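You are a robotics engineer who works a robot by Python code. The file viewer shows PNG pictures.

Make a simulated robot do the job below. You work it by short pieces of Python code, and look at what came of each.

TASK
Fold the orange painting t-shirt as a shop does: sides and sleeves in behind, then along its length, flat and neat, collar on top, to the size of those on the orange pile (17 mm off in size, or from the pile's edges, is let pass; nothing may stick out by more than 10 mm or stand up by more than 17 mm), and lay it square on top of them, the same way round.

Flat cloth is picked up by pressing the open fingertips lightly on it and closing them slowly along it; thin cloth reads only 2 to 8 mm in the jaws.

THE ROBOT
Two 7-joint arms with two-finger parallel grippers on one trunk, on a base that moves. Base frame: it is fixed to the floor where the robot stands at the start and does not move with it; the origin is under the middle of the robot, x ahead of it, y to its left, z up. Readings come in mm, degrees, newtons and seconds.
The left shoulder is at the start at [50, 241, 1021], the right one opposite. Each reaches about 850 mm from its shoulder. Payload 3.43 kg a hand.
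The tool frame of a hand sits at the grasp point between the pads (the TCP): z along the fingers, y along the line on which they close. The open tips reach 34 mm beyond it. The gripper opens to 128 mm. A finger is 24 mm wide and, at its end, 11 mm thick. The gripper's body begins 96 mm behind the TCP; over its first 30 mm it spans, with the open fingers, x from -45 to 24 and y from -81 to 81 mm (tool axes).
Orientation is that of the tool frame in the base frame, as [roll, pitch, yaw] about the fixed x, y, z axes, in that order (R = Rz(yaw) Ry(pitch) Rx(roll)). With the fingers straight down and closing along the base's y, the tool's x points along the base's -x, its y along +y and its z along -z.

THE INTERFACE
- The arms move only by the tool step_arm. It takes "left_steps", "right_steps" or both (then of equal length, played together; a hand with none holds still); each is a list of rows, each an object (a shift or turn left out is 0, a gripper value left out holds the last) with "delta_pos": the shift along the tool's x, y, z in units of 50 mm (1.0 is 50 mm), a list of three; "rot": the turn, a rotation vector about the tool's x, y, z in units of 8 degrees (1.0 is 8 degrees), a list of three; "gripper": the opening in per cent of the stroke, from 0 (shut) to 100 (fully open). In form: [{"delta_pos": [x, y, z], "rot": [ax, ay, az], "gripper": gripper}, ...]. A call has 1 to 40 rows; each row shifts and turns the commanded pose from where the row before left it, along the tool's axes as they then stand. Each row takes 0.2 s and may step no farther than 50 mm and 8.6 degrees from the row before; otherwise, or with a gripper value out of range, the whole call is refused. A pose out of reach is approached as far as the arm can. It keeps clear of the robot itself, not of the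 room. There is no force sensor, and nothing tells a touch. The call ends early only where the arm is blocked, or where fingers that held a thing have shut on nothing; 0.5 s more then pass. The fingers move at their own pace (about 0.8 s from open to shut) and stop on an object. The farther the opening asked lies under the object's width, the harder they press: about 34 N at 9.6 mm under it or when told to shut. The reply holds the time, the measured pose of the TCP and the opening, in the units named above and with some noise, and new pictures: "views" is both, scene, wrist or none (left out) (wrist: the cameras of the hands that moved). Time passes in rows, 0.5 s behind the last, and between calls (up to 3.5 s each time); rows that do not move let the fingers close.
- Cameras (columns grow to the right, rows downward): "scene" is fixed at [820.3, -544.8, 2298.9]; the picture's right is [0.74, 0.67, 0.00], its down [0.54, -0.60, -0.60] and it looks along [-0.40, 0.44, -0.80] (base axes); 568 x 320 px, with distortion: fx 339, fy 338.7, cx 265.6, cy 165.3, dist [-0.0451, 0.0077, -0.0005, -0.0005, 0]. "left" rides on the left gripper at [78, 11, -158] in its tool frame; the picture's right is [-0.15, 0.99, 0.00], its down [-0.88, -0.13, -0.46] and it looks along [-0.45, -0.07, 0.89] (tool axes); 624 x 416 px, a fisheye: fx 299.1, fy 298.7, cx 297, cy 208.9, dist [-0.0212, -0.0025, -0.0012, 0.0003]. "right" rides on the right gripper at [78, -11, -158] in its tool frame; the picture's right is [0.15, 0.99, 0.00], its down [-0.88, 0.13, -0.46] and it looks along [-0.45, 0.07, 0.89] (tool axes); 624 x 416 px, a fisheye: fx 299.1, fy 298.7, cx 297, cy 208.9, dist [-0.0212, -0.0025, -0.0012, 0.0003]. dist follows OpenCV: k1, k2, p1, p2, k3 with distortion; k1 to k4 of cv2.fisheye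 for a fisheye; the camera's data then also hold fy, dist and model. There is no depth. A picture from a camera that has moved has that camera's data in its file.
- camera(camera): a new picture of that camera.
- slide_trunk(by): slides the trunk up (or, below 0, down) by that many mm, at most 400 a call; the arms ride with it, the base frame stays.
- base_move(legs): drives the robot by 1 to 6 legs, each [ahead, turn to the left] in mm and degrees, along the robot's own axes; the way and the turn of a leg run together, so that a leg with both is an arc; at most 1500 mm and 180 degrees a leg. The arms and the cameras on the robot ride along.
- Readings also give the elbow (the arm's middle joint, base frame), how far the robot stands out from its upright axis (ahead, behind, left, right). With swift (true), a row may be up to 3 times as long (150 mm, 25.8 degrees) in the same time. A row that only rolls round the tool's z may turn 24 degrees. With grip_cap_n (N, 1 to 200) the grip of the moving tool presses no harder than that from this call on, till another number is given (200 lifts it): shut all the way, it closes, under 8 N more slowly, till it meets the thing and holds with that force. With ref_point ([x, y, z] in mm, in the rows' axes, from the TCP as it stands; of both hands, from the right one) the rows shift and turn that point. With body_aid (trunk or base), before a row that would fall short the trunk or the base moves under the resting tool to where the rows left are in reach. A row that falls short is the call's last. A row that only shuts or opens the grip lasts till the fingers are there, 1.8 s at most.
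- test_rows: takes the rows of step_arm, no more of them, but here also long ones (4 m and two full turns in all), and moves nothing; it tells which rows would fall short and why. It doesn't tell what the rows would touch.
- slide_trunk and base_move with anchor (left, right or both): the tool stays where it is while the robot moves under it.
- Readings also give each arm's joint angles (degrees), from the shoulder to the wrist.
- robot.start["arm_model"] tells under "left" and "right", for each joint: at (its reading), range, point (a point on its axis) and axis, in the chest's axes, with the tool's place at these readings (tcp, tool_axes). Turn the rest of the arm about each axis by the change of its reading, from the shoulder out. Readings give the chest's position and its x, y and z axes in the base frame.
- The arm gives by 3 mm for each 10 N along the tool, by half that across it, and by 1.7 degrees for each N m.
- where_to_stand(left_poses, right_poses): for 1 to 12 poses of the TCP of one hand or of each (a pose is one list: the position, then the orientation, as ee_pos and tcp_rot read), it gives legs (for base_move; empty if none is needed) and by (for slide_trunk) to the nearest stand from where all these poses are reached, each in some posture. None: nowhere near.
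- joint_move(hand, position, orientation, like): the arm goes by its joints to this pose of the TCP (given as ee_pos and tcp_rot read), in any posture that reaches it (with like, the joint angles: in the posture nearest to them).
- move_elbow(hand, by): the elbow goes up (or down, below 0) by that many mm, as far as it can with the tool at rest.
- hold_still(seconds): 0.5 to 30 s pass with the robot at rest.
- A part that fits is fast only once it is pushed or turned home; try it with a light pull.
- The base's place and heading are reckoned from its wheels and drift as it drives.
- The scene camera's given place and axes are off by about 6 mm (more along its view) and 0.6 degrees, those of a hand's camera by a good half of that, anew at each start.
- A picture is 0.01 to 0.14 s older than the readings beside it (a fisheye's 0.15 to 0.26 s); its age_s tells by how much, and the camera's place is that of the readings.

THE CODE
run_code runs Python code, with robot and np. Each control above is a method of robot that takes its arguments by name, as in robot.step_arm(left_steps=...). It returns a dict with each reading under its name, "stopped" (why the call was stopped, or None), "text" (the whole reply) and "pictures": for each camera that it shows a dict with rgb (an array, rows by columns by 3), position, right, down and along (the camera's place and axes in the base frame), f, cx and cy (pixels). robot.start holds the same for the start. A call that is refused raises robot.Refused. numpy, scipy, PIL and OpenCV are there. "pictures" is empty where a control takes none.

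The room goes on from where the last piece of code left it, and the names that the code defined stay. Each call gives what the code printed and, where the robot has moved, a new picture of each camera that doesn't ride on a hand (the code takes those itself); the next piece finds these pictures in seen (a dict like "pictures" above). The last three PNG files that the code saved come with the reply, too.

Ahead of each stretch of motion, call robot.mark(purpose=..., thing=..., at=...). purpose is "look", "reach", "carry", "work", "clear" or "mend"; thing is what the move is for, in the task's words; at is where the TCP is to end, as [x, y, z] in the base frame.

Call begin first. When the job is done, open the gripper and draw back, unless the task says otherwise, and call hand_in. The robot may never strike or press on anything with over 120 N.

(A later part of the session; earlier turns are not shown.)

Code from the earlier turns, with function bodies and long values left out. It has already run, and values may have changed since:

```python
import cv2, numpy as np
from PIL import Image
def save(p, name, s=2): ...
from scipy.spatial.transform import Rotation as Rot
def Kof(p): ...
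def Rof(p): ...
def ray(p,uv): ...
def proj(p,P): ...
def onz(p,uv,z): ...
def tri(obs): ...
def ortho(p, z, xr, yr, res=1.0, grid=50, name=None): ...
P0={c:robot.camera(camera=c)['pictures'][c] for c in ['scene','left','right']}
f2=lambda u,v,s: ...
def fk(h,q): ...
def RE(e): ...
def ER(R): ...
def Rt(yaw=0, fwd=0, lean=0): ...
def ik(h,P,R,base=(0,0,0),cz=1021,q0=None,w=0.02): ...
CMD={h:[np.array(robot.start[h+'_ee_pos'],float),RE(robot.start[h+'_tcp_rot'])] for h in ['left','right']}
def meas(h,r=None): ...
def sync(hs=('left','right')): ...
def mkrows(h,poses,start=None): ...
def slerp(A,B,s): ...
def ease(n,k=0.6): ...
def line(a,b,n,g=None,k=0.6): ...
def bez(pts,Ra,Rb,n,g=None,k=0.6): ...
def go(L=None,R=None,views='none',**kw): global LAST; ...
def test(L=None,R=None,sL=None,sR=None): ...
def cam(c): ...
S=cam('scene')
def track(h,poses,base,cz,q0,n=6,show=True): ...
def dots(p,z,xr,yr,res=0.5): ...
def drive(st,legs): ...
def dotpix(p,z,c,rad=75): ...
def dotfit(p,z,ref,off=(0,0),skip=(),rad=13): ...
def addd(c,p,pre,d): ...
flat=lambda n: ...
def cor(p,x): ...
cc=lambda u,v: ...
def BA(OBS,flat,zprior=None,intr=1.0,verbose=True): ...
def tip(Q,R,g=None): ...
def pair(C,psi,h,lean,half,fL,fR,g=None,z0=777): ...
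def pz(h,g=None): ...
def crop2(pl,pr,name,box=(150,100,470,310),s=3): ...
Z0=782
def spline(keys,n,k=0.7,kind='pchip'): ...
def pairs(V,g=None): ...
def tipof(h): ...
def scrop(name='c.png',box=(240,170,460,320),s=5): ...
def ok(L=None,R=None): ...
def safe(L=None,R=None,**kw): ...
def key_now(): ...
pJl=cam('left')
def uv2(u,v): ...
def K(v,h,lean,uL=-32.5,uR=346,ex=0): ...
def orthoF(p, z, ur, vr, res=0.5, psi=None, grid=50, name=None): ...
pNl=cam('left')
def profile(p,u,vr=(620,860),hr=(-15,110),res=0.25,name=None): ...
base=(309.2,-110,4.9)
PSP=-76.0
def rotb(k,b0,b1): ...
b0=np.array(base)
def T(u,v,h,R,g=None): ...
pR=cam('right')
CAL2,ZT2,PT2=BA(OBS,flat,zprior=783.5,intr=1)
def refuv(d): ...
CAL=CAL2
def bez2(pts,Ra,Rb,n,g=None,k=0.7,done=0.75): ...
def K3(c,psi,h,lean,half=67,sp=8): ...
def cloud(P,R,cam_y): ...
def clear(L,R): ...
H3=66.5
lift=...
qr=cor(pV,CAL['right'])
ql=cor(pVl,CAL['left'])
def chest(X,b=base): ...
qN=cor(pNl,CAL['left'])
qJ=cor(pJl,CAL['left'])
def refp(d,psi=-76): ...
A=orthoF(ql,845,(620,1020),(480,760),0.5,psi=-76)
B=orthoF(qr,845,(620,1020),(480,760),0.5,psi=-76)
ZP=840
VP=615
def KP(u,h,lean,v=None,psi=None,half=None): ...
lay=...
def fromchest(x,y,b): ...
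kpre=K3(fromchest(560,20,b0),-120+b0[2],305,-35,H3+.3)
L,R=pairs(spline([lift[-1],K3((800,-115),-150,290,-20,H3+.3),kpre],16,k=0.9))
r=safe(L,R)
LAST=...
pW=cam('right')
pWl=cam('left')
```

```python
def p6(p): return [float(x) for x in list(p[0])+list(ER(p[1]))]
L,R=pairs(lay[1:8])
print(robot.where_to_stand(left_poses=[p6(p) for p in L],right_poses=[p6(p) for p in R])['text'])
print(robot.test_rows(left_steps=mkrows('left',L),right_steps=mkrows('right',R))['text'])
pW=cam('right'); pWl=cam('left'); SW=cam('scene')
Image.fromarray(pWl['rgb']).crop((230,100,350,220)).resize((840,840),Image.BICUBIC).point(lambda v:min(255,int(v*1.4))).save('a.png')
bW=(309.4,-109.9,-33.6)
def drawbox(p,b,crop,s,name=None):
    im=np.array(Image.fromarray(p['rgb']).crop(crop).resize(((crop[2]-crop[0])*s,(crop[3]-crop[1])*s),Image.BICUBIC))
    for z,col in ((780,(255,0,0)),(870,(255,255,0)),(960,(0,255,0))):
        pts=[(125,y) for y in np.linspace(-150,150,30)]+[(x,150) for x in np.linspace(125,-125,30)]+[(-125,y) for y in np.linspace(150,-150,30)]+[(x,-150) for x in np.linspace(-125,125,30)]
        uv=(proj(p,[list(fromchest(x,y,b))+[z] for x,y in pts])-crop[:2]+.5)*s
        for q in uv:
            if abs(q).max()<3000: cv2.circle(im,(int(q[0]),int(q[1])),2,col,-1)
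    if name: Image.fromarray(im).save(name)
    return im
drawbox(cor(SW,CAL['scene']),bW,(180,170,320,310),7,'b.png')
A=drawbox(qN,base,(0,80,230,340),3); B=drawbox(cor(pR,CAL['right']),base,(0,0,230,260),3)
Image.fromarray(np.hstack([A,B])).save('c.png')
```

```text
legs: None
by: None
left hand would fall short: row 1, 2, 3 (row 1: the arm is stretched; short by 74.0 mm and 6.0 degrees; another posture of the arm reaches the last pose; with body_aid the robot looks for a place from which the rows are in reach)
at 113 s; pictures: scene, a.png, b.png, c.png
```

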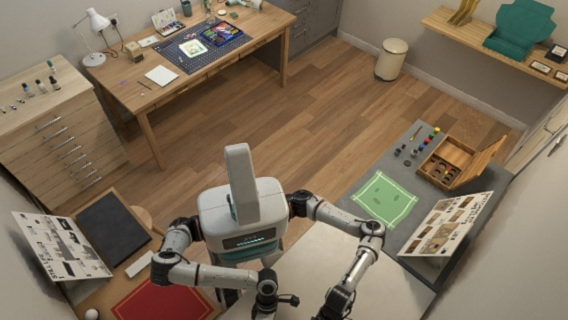

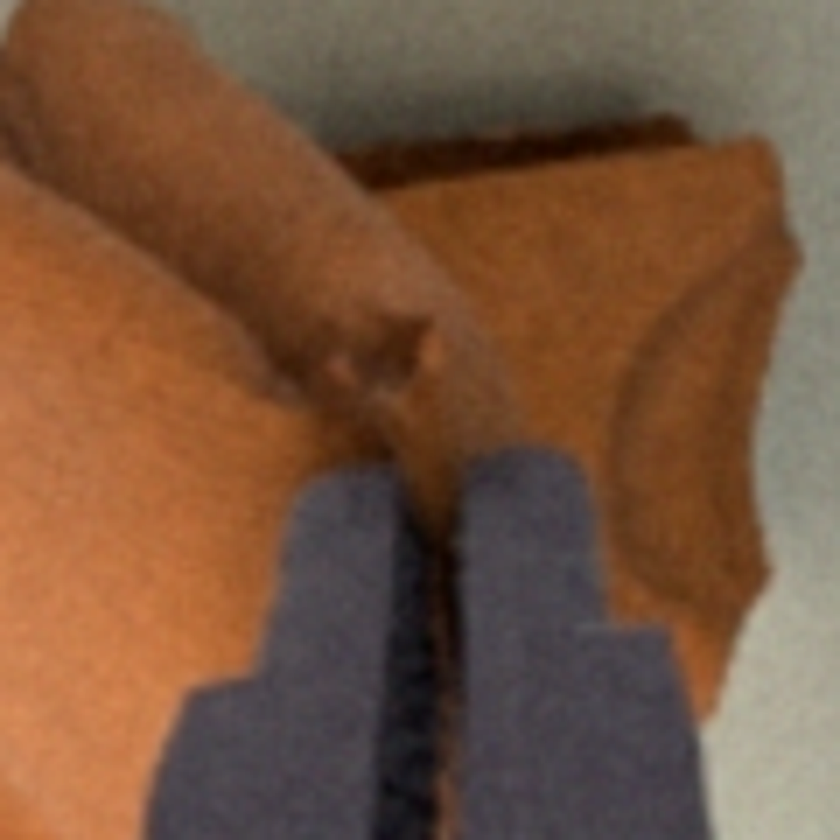

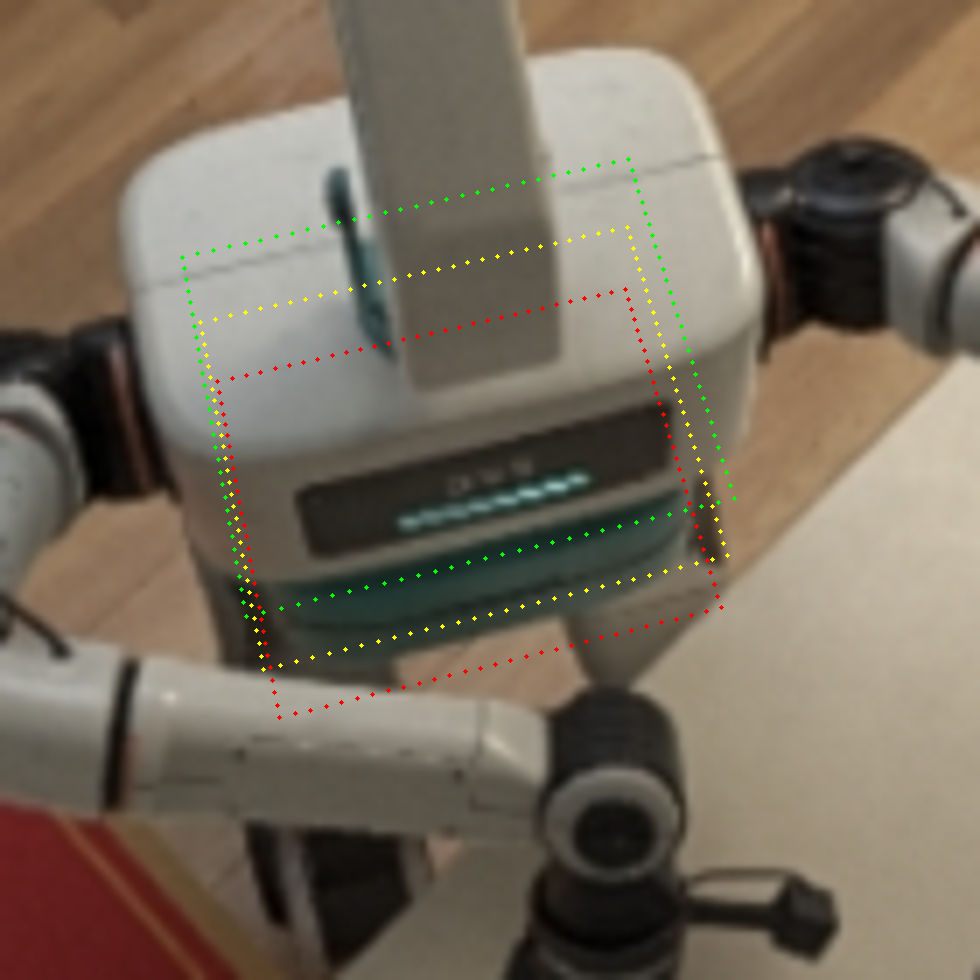

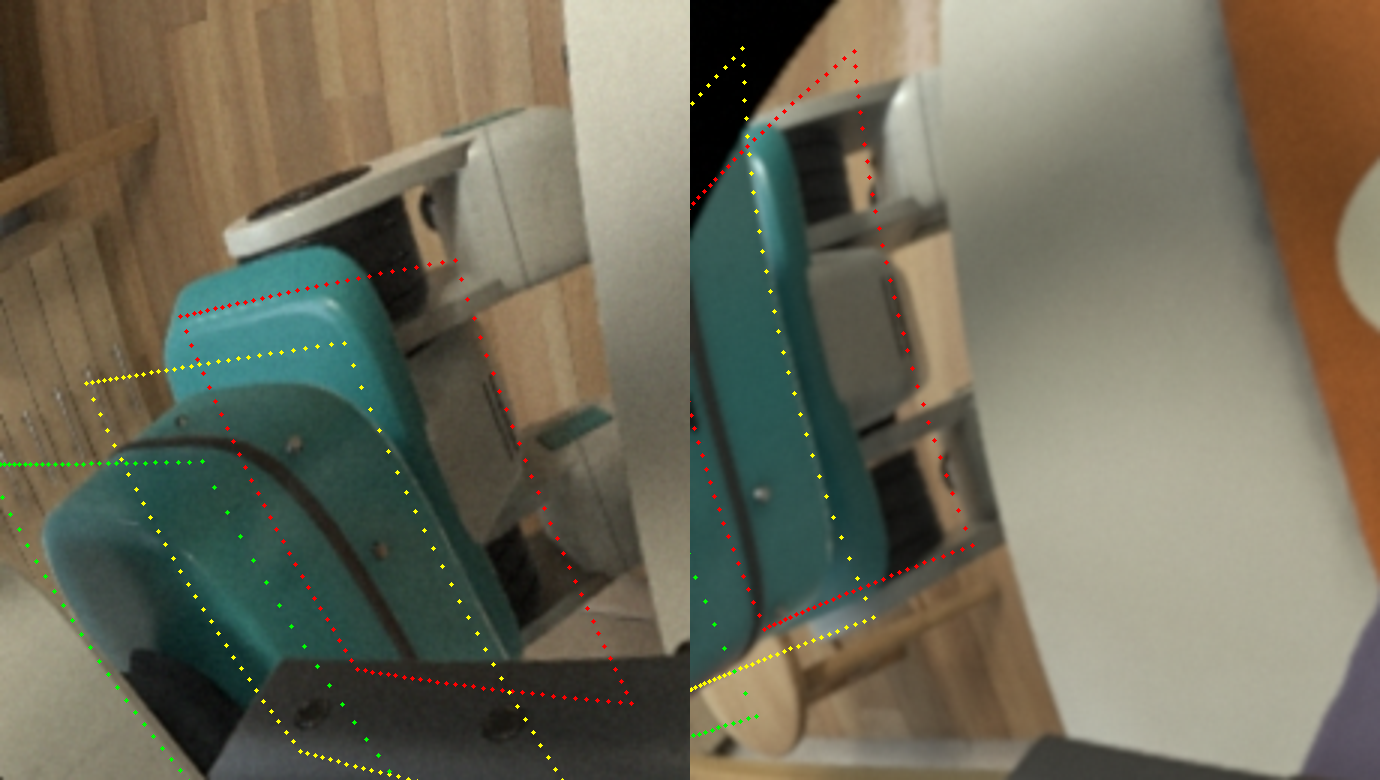

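```python
st=(309.2,-110,-33.4)
def ask(Lp=None,Rp=None):
    a={}
    if Lp: a['left_poses']=[p6(p) for p in Lp]
    if Rp: a['right_poses']=[p6(p) for p in Rp]
    r=robot.where_to_stand(**a)
    return (None if r['legs'] is None else (drive(st,r['legs']),r['by']))
for u in (700,760,800,830,860,890,915):
    L,R=pairs([KP(u,170,-65)])
    print(u,'both',ask(L,R),'left',ask(L,None))
for x,y in [(1000,-100),(1000,-300),(950,-450),(800,-600),(700,-750)]:
    print(x,y,'L',ask([tip([x,y,800],Rt(-90))]),'R',ask(None,[tip([x,y,800],Rt(-90))]))
print('stool foot',onz(cor(S,CAL['scene']),[f2(535,735,3)],0),'seat',onz(cor(S,CAL['scene']),[f2(420,650,3)],450))
qP=cor(P0['right'],CAL['right'])
for z in (780,840,880): print(z,onz(qP,[f2(30,232,2),f2(55,222,2),f2(5,160,2),f2(52,150,2)],z))
```

```text
700 both (array([ 309.2, -110. ,  -33.4]), 0.0) left (array([ 309.2, -110. ,  -33.4]), 0.0)
760 both (array([ 267.9, -172.6,  -33.4]), 0.0) left (array([ 267.9, -172.6,  -48.4]), 0.0)
800 both (array([ 267.9, -172.6,  -48.4]), 0.0) left (array([ 267.9, -172.6,  -48.4]), 0.0)
830 both (array([ 267.9, -172.6,  -48.4]), 0.0) left (array([ 267.9, -172.6,  -48.4]), 0.0)
860 both (array([ 267.9, -172.6,  -48.4]), 0.0) left (array([ 267.9, -172.6,  -63.4]), -100.0)
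890 both (array([ 267.9, -172.6,  -48.4]), 0.0) left (array([ 267.9, -172.6,  -63.4]), -100.0)
915 both (array([ 267.9, -172.6,  -48.4]), 100.0) left (array([ 267.9, -172.6,  -93.4]), 0.0)
1000 -100 L (array([ 267.9, -172.6,  -63.4]), -100.0) R (array([287.9,  -6.1,  56.6]), -200.0)
1000 -300 L (array([ 309.2, -110. ,  -93.4]), -200.0) R (array([ 267.9, -172.6,   56.6]), -100.0)
950 -450 L (array([ 267.9, -172.6,  -93.4]), 0.0) R (array([ 267.9, -172.6,   56.6]), -100.0)
800 -600 L (array([ 267.9, -172.6,  -93.4]), 0.0) R (array([ 309.2, -110. ,   -3.4]), 0.0)
700 -750 L (array([ 226.6, -235.2,  -93.4]), 0.0) R (array([ 267.9, -172.6,   26.6]), -100.0)
stool foot [[-291.3 -241.     0. ]] seat [[-393.3 -341.5  450. ]]
780 [[ 402.8 -893.9  780. ]
 [ 393.3 -832.5  780. ]
 [ 306.8 -956.1  780. ]
 [ 308.9 -836.2  780. ]]
840 [[ 389.7 -807.5  840. ]
 [ 381.4 -754.1  840. ]
 [ 306.2 -861.6  840. ]
 [ 308.1 -757.3  840. ]]
880 [[ 381.  -749.9  880. ]
 [ 373.5 -701.9  880. ]
 [ 305.9 -798.6  880. ]
 [ 307.5 -704.8  880. ]]
at 113 s; pictures: scene
```

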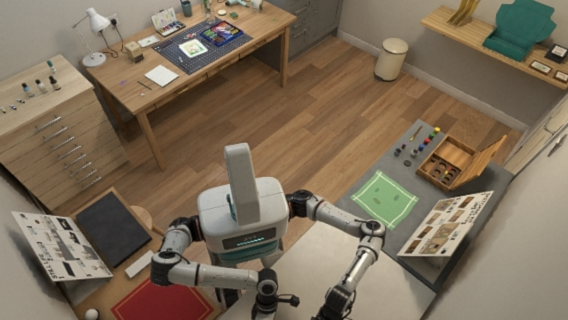

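```python
legs=[[-113,0],[0,-38.6],[90,0],[50,22]]
print(drive(st,legs))
robot.mark(purpose='carry',thing='folded orange t-shirt to the orange pile',at=[590,-600,1114])
LAST=robot.base_move(legs=legs); sync(); print(LAST['text'])
pX=cam('right'); pXl=cam('left'); save(pX,'a.png'); save(pXl,'b.png')
```

```text
[ 266.8 -176.9  -50. ]
t: 118.3
left_ee_pos: [710.0, -557.8, 1115.1]
left_tcp_rot: [144.4, 6.3, 5.5]
left_finger_gap: 4.1
left_joint angles: [114.4, 35.8, -90.1, 86.4, 103.3, -69.5, -69.4]
left_elbow: [763.0, -134.0, 1221.0]
right_ee_pos: [570.0, -585.0, 1113.4]
right_tcp_rot: [144.7, -6.5, 14.9]
right_finger_gap: 5.4
right_joint angles: [135.9, 9.6, -108.1, 92.2, -80.9, 83.0, 14.2]
right_elbow: [232.0, -559.0, 1330.0]
trunk travel left (down, up): [-284.0, 117.0]
robot x, y, heading: [268.7, -176.5, -49.8]
stands out: [610.0, 280.0, 470.0, 330.0]
chest position: [265.9, -176.7, 1112.5]
chest axes: [[0.6476, -0.7619, -0.0001], [0.7619, 0.6476, -0.0001], [0.0001, 0.0, 1.0]]
at 119 s; pictures: scene, a.png, b.png
```

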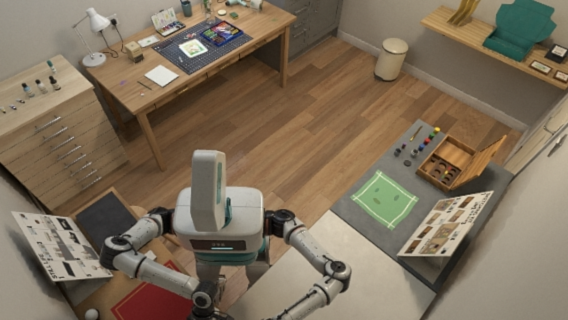

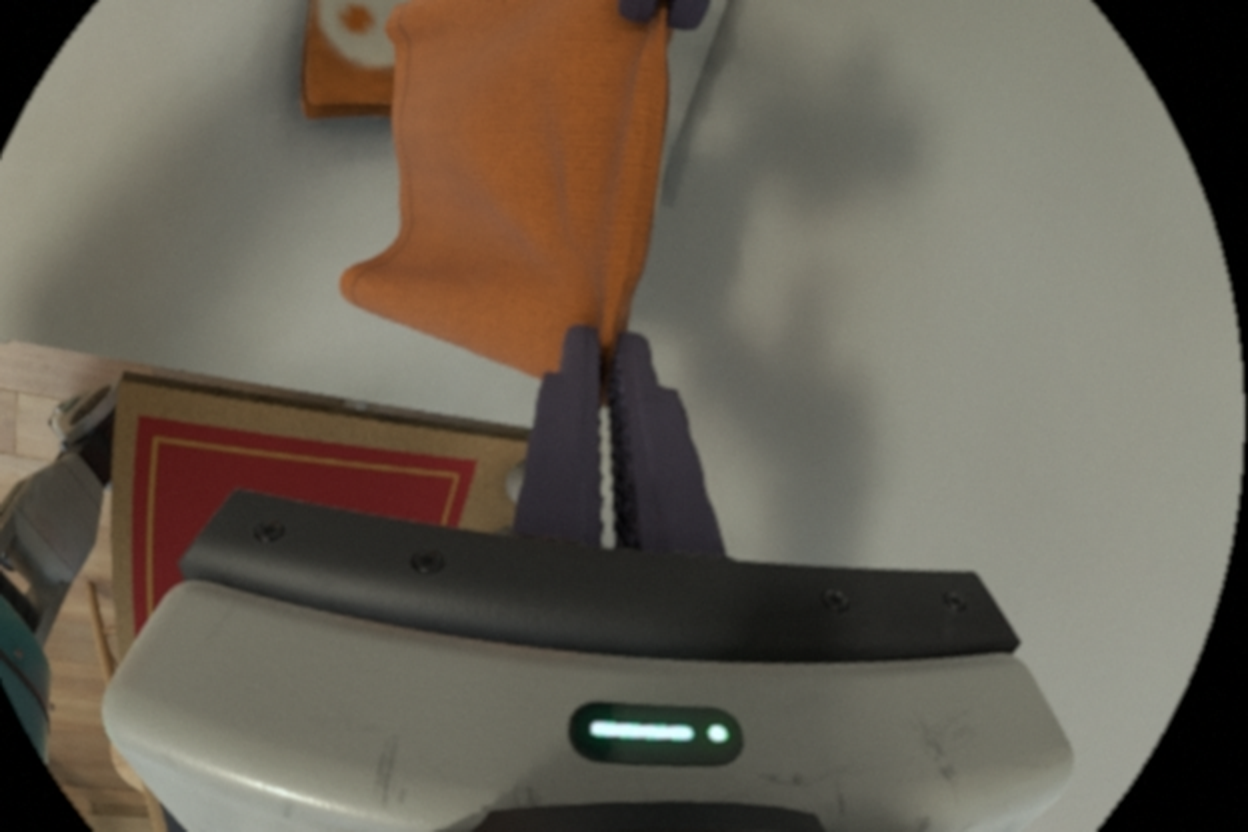

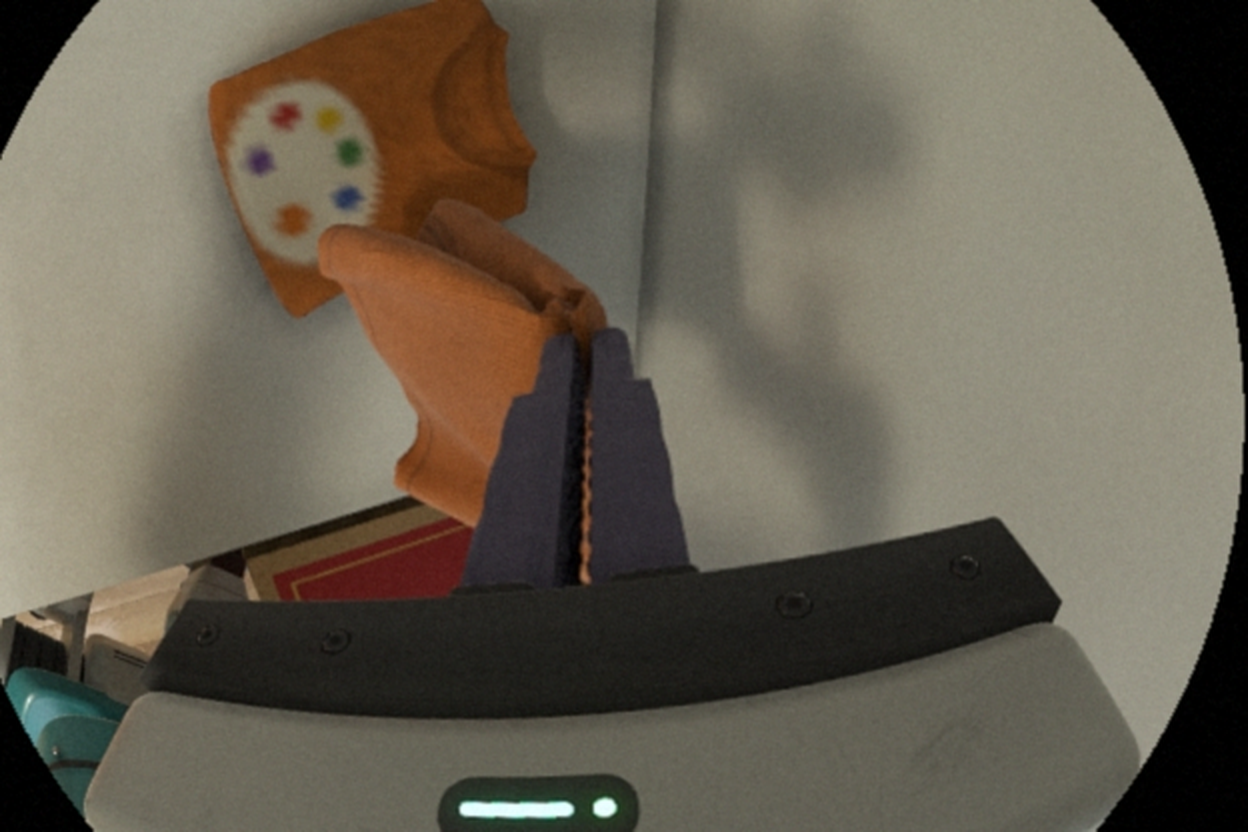

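```python
pX=cam('right'); pXl=cam('left'); ql=cor(pXl,CAL['left']); qr=cor(pX,CAL['right'])
print(ql['position'],qr['position'])
A=orthoF(ql,841,(610,900),(490,740),0.3,psi=-76,grid=20,name='a.png')
pix={'r':(287,117),'y':(329,119),'g':(349,151),'b':(347,196),'o':(291,220),'p':(260,161)}
ref={k:tuple(onz(ql,[f2(*v,2)],841)[0][:2]) for k,v in pix.items()}
dl=dotfit(ql,841,ref)
Xs=np.array([dl[k][1] for k in 'bgopry']); Fs=np.array([PT2['s'+k][:2] for k in 'bgopry']); Ps=np.array([PT2['P'+k][:2] for k in 'bgopry'])
def simil(A,B):
    a=(A-A.mean(0))@[1,1j]; b=(B-B.mean(0))@[1,1j]; z=(np.conj(a)*b).sum()/(abs(a)**2).sum(); return abs(z),np.degrees(np.angle(z))
print(simil(Fs,Xs),simil(Ps,Xs),Xs.mean(0),Ps.mean(0))
do=dotfit(qr,841,{'o':ref['o']}); print(tri([(ql,dl['o'][0]),(qr,do['o'][0])]))
c=(tipof('left')+tipof('right'))/2; d=tipof('left')-tipof('right'); print(c,np.linalg.norm(d)); d[2]=0; d/=np.linalg.norm(d); n=np.array([d[1],-d[0],0])
for nm,a,b in [('near',(341,287),(396,480)),('far',(389,24),(319,258))]:
    X,e=tri([(qr,f2(*a,2)),(ql,f2(*b,2))]); print(nm,'along',(X-c)@d,'out',(X-c)@n,'dz',X[2]-c[2],e)
```

```text
[ 792.9 -471.2 1238.7] [ 607.  -469.7 1244.5]
(np.float64(0.9691473862823912), np.float64(-77.75633063153693)) (np.float64(0.9775805792825781), np.float64(0.8570401554016784)) [ 774.8 -538.5] [ 773.5 -536.7]
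(array([ 738.4, -520.8,  841. ]), [array([-1.2,  0.3]), array([1.1, 0.3])])
[ 643.5 -590.5 1086.7] 133.24290926521726
near along -70.36283504649062 out -55.15600688946902 dz -182.52887105313312 [array([-1.3, -0.3]), array([ 1.2, -0.2])]
far along 88.2175077523802 out -45.53683950088229 dz -185.35489862597694 [array([-1.9, -0.6]), array([ 2.1, -0.4])]
at 121 s; pictures: a.png
```

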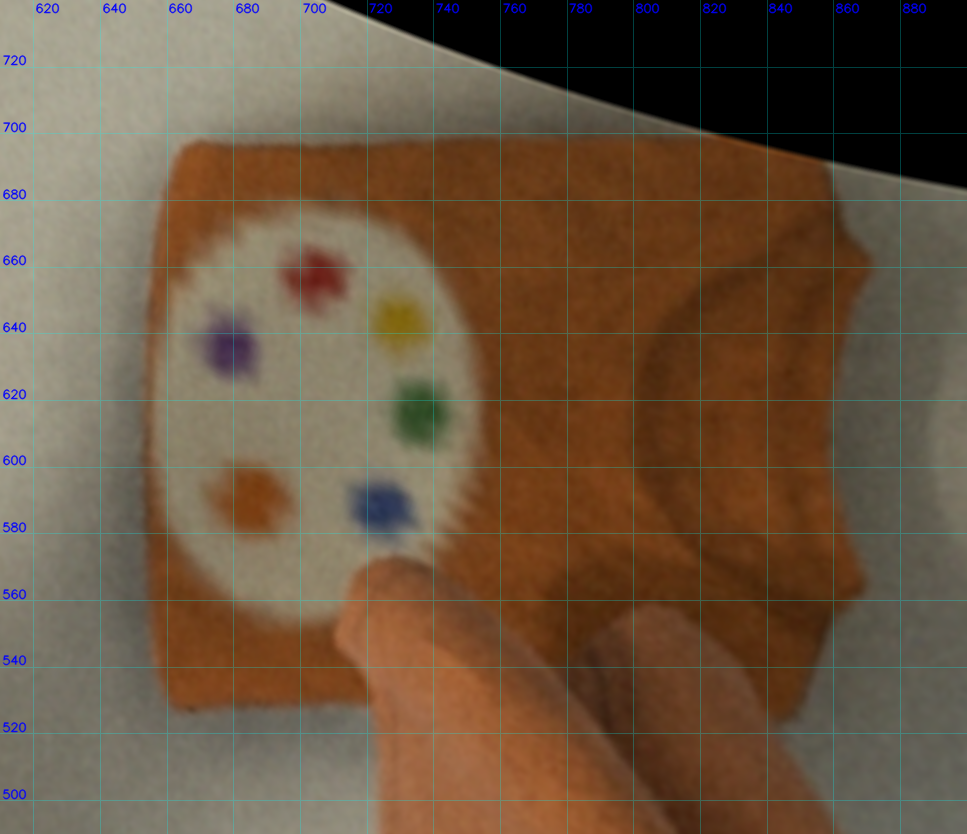

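```python
PSP=-76.0; VP=611.5; ZP=839
PSL=-76.5
def KP(u,h,lean,dv=0):
    e1=np.array([np.cos(np.radians(PSP)),np.sin(np.radians(PSP))]); e2=np.array([-e1[1],e1[0]])
    v=VP+dv+(u-760)*np.radians(PSL-PSP)
    return K3(e1*u+e2*v,PSL-90,h+ZP-Z0,lean,H3+.2)
kn=key_now(); kn[4]=-35; kn[6]=8; kn[7]=-8; print(np.array(kn))
a,b=pairs([kn]); print(a[0][0]-CMD['left'][0],b[0][0]-CMD['right'][0],np.degrees(Rot.from_matrix(a[0][1]@CMD['left'][1].T).magnitude()))
out=[kn,KP(850,244,-52,-25),KP(912,228,-61),KP(920,190,-62),KP(920,155,-62)]
L,R=pairs(spline(out,22,k=0.85))
lay=[KP(920,155,-62),KP(850,150,-57),KP(790,122,-51),KP(730,70,-43),KP(690,32,-36),KP(670,18,-32)]
L2,R2=pairs(spline(lay,16))
robot.mark(purpose='carry',thing='folded orange t-shirt onto the orange pile',at=[693,-498,885])
if ok(L+L2,R+R2):
    r=go(L=L,R=R)
    pY=cam('right'); pYl=cam('left'); save(pY,'a.png'); save(pYl,'b.png')
```

```text
[ 643.5 -590.5 -169.   304.7  -35.    66.6    8.    -8. ]
[-0.2 -0.1 -0.8] [-0.2 -0.1  0.9] 0.9356096107803447
left at [ 877.4 -699.6 1009.4] err [ 0.3 -0.1 -0.4] ang 0.2 gap 4.1 q [87.0, 23.6, -80.5, 46.9, 103.4, -34.4, -109.6] elb [752.0, -212.0, 1101.0]
right at [ 738.7 -733.2 1009.8] err [ 0.5 -0.4 -0. ] ang 0.1 gap 5.4 q [104.8, -11.4, -119.3, 50.0, -122.5, 67.4, 8.1] elb [364.0, -544.0, 1180.0]
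t 126.0 stopped None chest [266.0, -176.9, 1112.8]
at 126 s; pictures: scene, a.png, b.png
```

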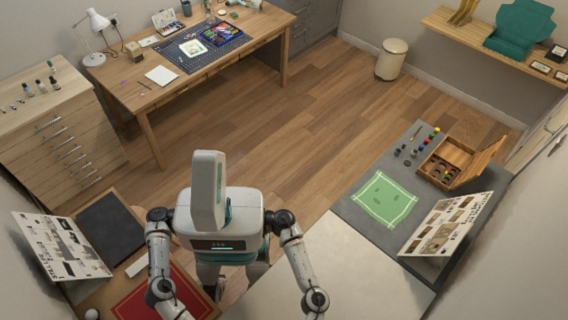

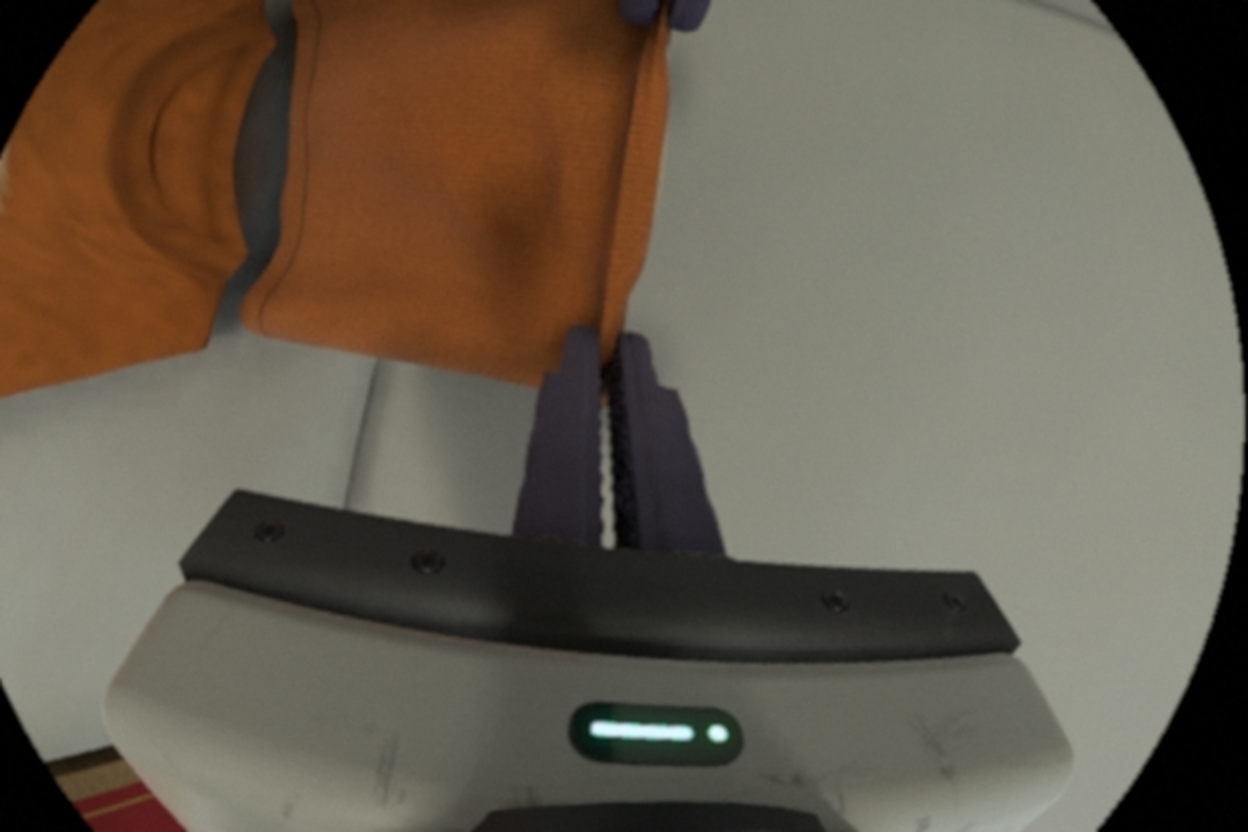

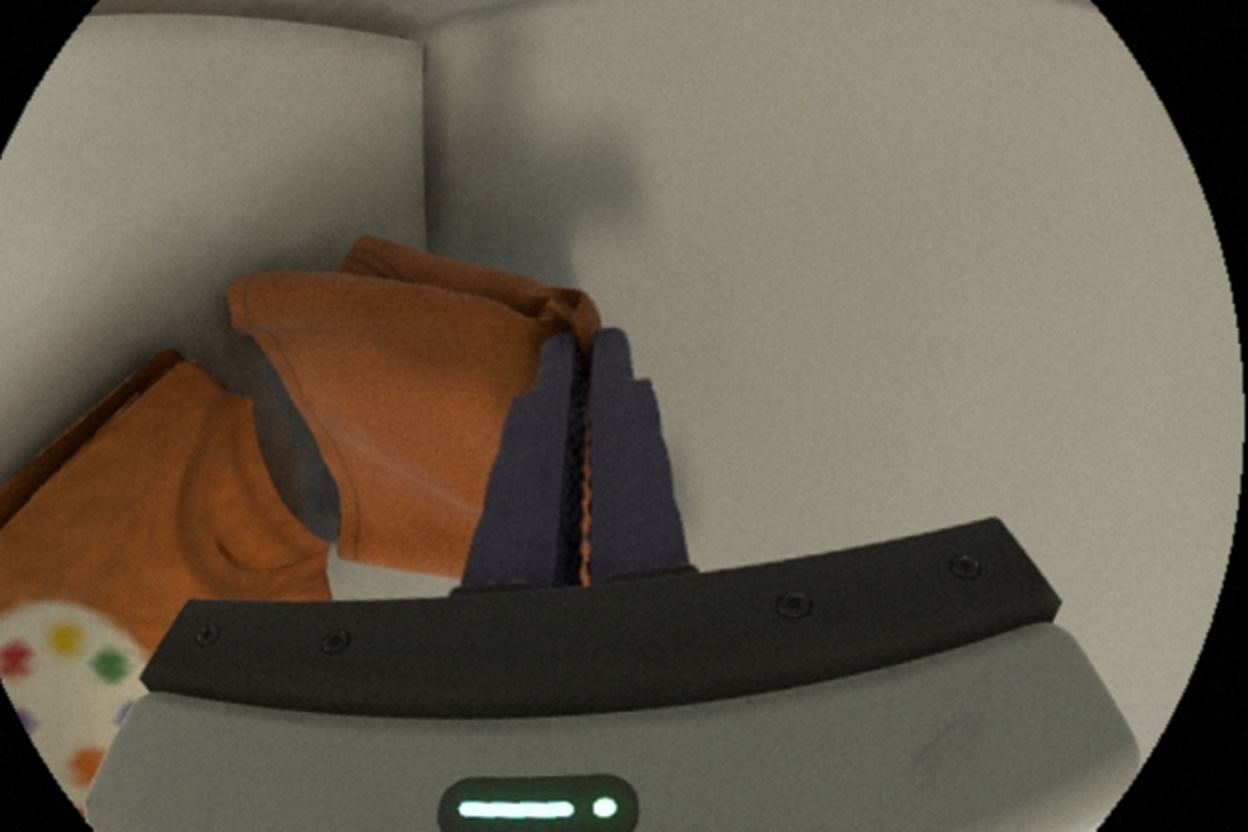

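```python
pY=cam('right'); pYl=cam('left'); ql=cor(pYl,CAL['left']); qr=cor(pY,CAL['right'])
Q1=np.array([np.cos(np.radians(-76)),np.sin(np.radians(-76))]); Q2=np.array([-Q1[1],Q1[0]])
def PF(X): return np.array([X[:2]@Q1,X[:2]@Q2,X[2]])
for nm,a,b in [('pile tip near',(247,252),(333,543)),('pile tip far',(275,43),(253,398)),('hem near corner',(243,322),(338,556)),('neck slit end',(158,195),(235,566))]:
    X,e=tri([(qr,f2(*a,2)),(ql,f2(*b,2))]); print(nm,PF(X),e)
for z in (815,825,835): print(z,[PF(x) for x in onz(ql,[f2(228,290,2),f2(238,332,2),f2(325,460,2),f2(185,360,2)],z)],[PF(x) for x in onz(qr,[f2(287,150,2),f2(206,347,2)],z)])
A=np.array(Image.fromarray(pYl['rgb']).crop((60,100,320,310)).resize((1040,840),Image.BICUBIC).point(lambda v:min(255,int(v*1.5))))
Image.fromarray(A).save('a.png')
Image.fromarray(pY['rgb']).crop((40,0,350,210)).resize((1240,840),Image.BICUBIC).point(lambda v:min(255,int(v*1.6))).save('b.png')
```

```text
pile tip near [874.2 566.8 835.5] [array([1.7, 0.3]), array([-1.4,  0.4])]
pile tip far [876.2 664.5 833.4] [array([0.9, 0.2]), array([-0.9,  0.3])]
hem near corner [888. 527. 803.] [array([-0.7, -0.1]), array([ 0.5, -0.2])]
neck slit end [825.3 595.5 827.2] [array([-2.7, -0.5]), array([ 2.2, -0.9])]
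815 [array([896.7, 711.6, 815. ]), array([892.8, 690.1, 815. ]), array([907. , 596.2, 815. ]), array([860.3, 694.7, 815. ])] [array([903.2, 615.4, 815. ]), array([859.7, 521.1, 815. ])]
825 [array([892.2, 714.1, 825. ]), array([888.4, 693.4, 825. ]), array([902.2, 602.9, 825. ]), array([857.1, 697.8, 825. ])] [array([896.9, 614.7, 825. ]), array([855., 524., 825.])]
835 [array([887.8, 716.6, 835. ]), array([884.1, 696.7, 835. ]), array([897.3, 609.7, 835. ]), array([854., 701., 835.])] [array([890.5, 614. , 835. ]), array([850.3, 526.9, 835. ])]
at 127 s; pictures: a.png, b.png
```

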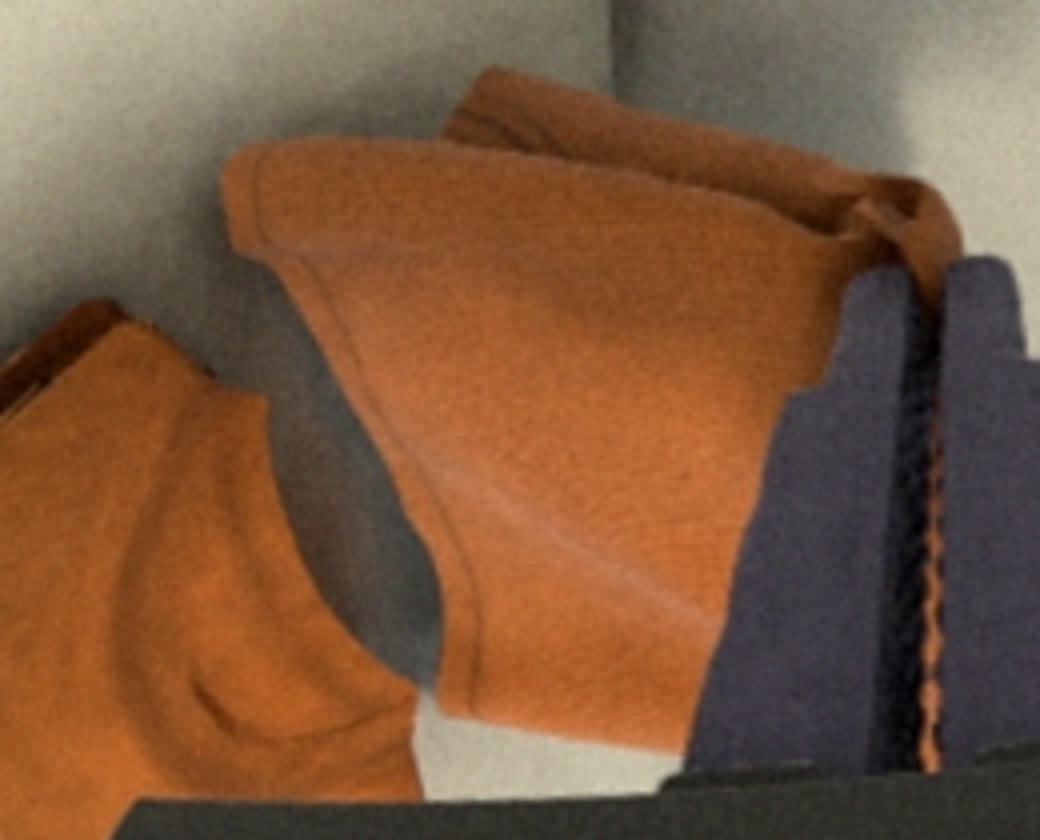

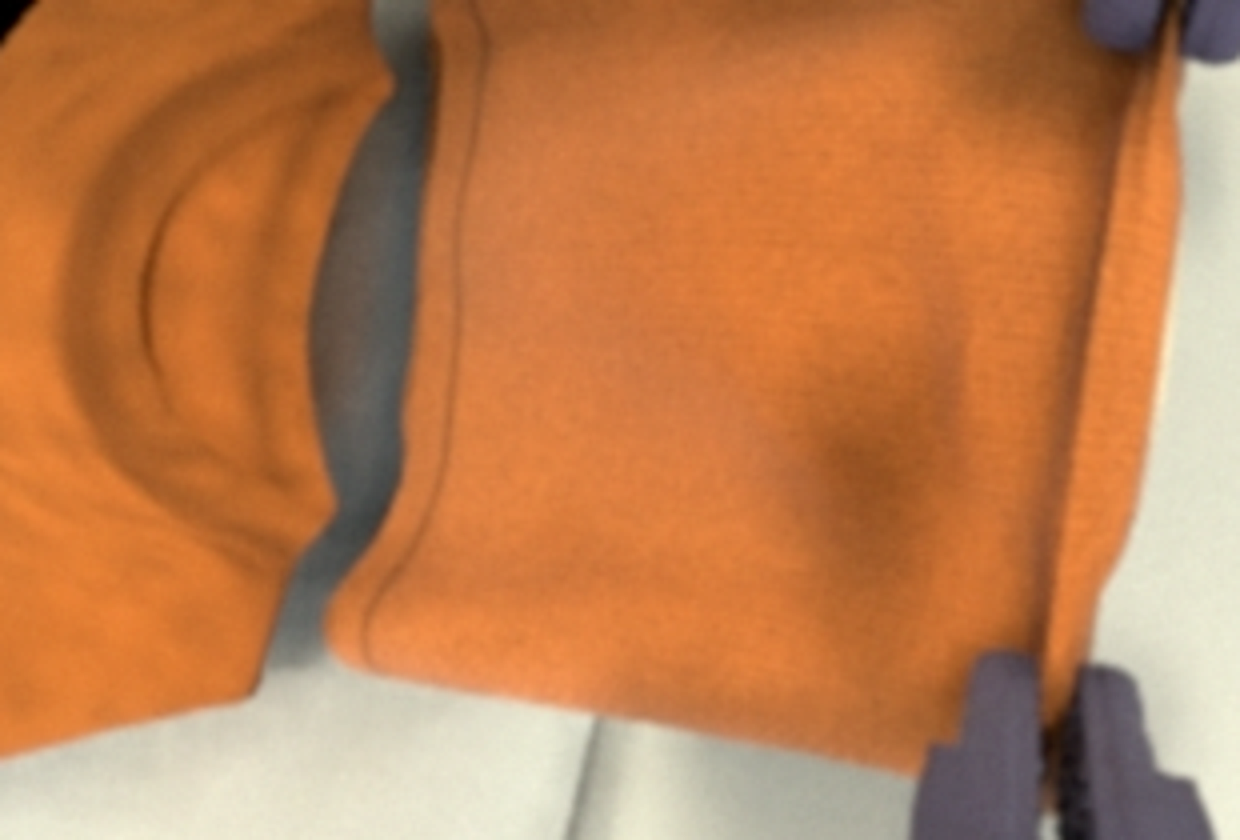

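```python
V=spline(lay,20,k=0.5)
L,R=pairs(V[:12]); print(PF(np.r_[V[11][:2],V[11][3]+Z0-ZP]))
r=safe(L,R)
pZ=cam('right'); pZl=cam('left')
Image.fromarray(pZl['rgb']).crop((60,60,400,320)).resize((1190,910),Image.BICUBIC).point(lambda v:min(255,int(v*1.4))).save('a.png')
Image.fromarray(pZ['rgb']).crop((40,0,400,260)).resize((1260,910),Image.BICUBIC).point(lambda v:min(255,int(v*1.5))).save('b.png')
```

```text
[751.3 611.6  90.2]
left at [ 838.6 -540.8  952.3] err [-0.4 -0.1 -0.2] ang 0.2 gap 4.1 q [92.3, 51.0, -93.3, 87.9, 92.6, -41.8, -84.0] elb [792.1, -71.0, 1121.0]
right at [ 700.1 -574.   952.7] err [0.1 0.1 0.2] ang 0.1 gap 5.4 q [107.1, -12.0, -110.9, 72.3, -112.9, 80.7, 22.3] elb [364.0, -537.0, 1195.0]
t 129.5 stopped None chest [265.9, -176.8, 1113.5]
at 130 s; pictures: scene, a.png, b.png
```

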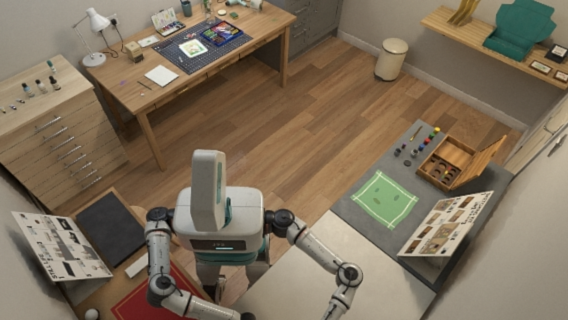

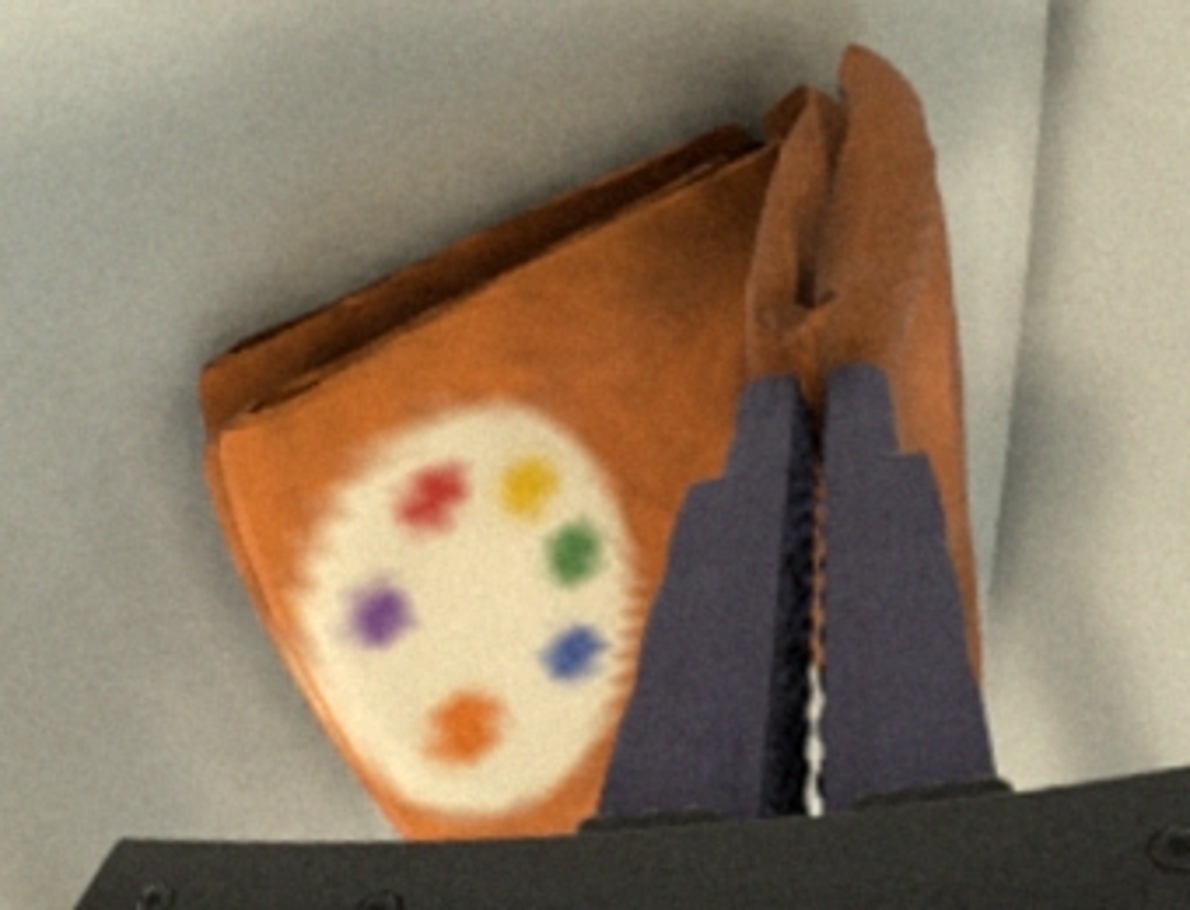

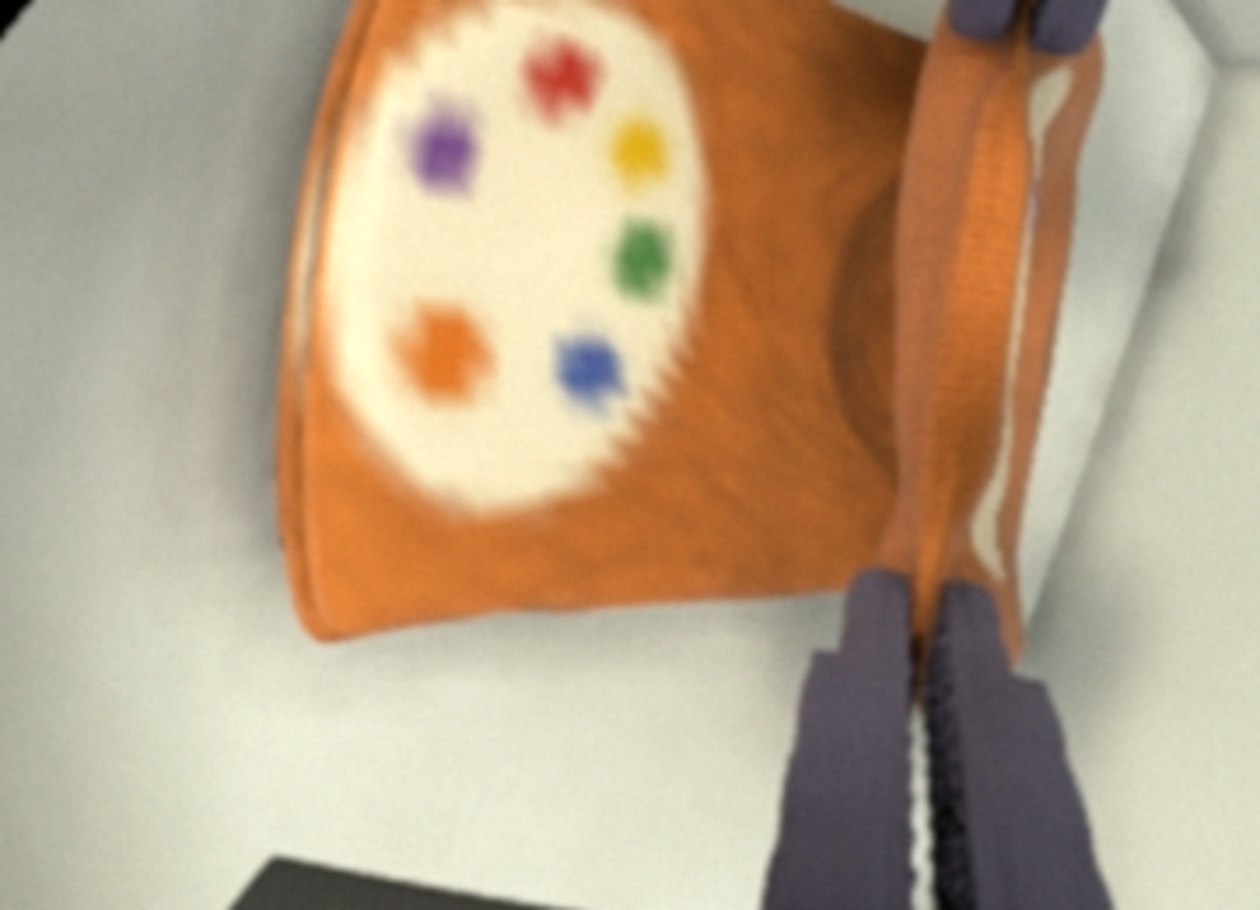

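```python
pZ=cam('right'); pZl=cam('left'); ql=cor(pZl,CAL['left']); qr=cor(pZ,CAL['right'])
g1=lambda u,v:((u+.5)/3.5-.5+60,(v+.5)/3.5-.5+60); g2=lambda u,v:((u+.5)/3.5-.5+40,(v+.5)/3.5-.5)
for k,a,b in [('r',(433,497),(562,77)),('y',(529,486),(638,151)),('g',(572,552),(641,259)),('b',(572,652),(590,370)),('o',(464,727),(443,353)),('p',(379,615),(445,152))]:
    X,e=tri([(ql,g1(*a)),(qr,g2(*b))]); print(k,PF(X),e)
A=orthoF(ql,836,(620,920),(490,740),0.45,psi=-76,grid=20); B=orthoF(qr,836,(620,920),(490,740),0.45,psi=-76,grid=20)
Image.fromarray(np.hstack([A,B])).point(lambda v:min(255,int(v*1.3))).save('a.png')
```

```text
r [703.7 659.5 841.8] [array([ 0., -0.]), array([-0., -0.])]
y [729.8 645.3 838.6] [array([-0.4,  0.1]), array([0.4, 0.1])]
g [736.2 618.3 836.6] [array([ 0., -0.]), array([-0., -0.])]
b [724.7 589.5 837.5] [array([ 0.3, -0. ]), array([-0.3, -0.1])]
o [684.9 592.6 839. ] [array([ 0.1, -0. ]), array([-0.1, -0. ])]
p [678.9 638.2 839. ] [array([ 0.3, -0.1]), array([-0.3, -0.1])]
at 130 s; pictures: a.png
```

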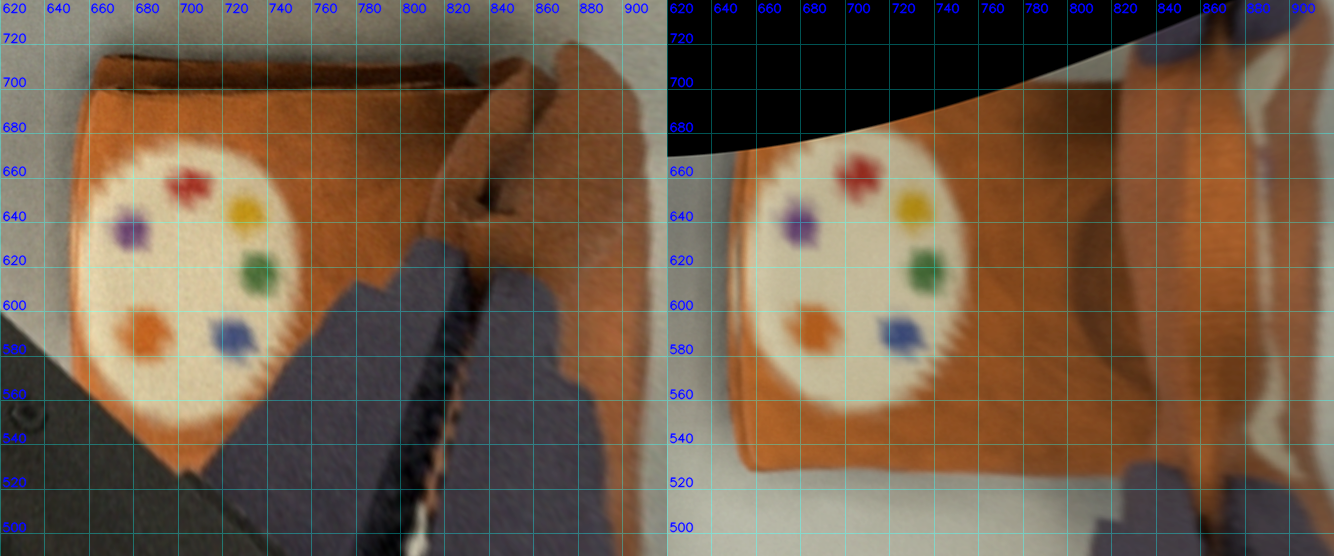

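```python
lay2=[list(V[11]),KP(722,62,-42,1),KP(692,33,-36,1.5),KP(675,20,-32,1.5)]
L,R=pairs(spline(lay2,9,k=0.7))
r=safe(L,R)
pa=cam('right'); pal=cam('left'); ql=cor(pal,CAL['left']); qr=cor(pa,CAL['right'])
Image.fromarray(pal['rgb']).crop((160,60,500,320)).resize((1190,910),Image.BICUBIC).point(lambda v:min(255,int(v*1.3))).save('a.png')
Image.fromarray(pa['rgb']).crop((160,0,520,260)).resize((1260,910),Image.BICUBIC).point(lambda v:min(255,int(v*1.4))).save('b.png')
A=orthoF(ql,858,(620,920),(490,740),0.45,psi=-76,grid=20); B=orthoF(qr,858,(620,920),(490,740),0.45,psi=-76,grid=20)
Image.fromarray(np.hstack([A,B])).point(lambda v:min(255,int(v*1.3))).save('c.png')
```

```text
left at [ 823.9 -472.7  888.3] err [-0.2 -0.3  0.7] ang 0.2 gap 3.7 q [92.3, 55.2, -97.9, 93.0, 93.7, -51.3, -82.6] elb [792.0, -48.0, 1118.0]
right at [ 685.3 -506.1  888. ] err [ 0.1 -0.3  0.4] ang 0.3 gap 5.4 q [101.2, -13.1, -108.0, 74.2, -106.8, 79.1, 26.0] elb [372.0, -537.0, 1164.0]
t 132.3 stopped None chest [265.8, -176.7, 1112.9]
at 132 s; pictures: scene, a.png, b.png, c.png
```

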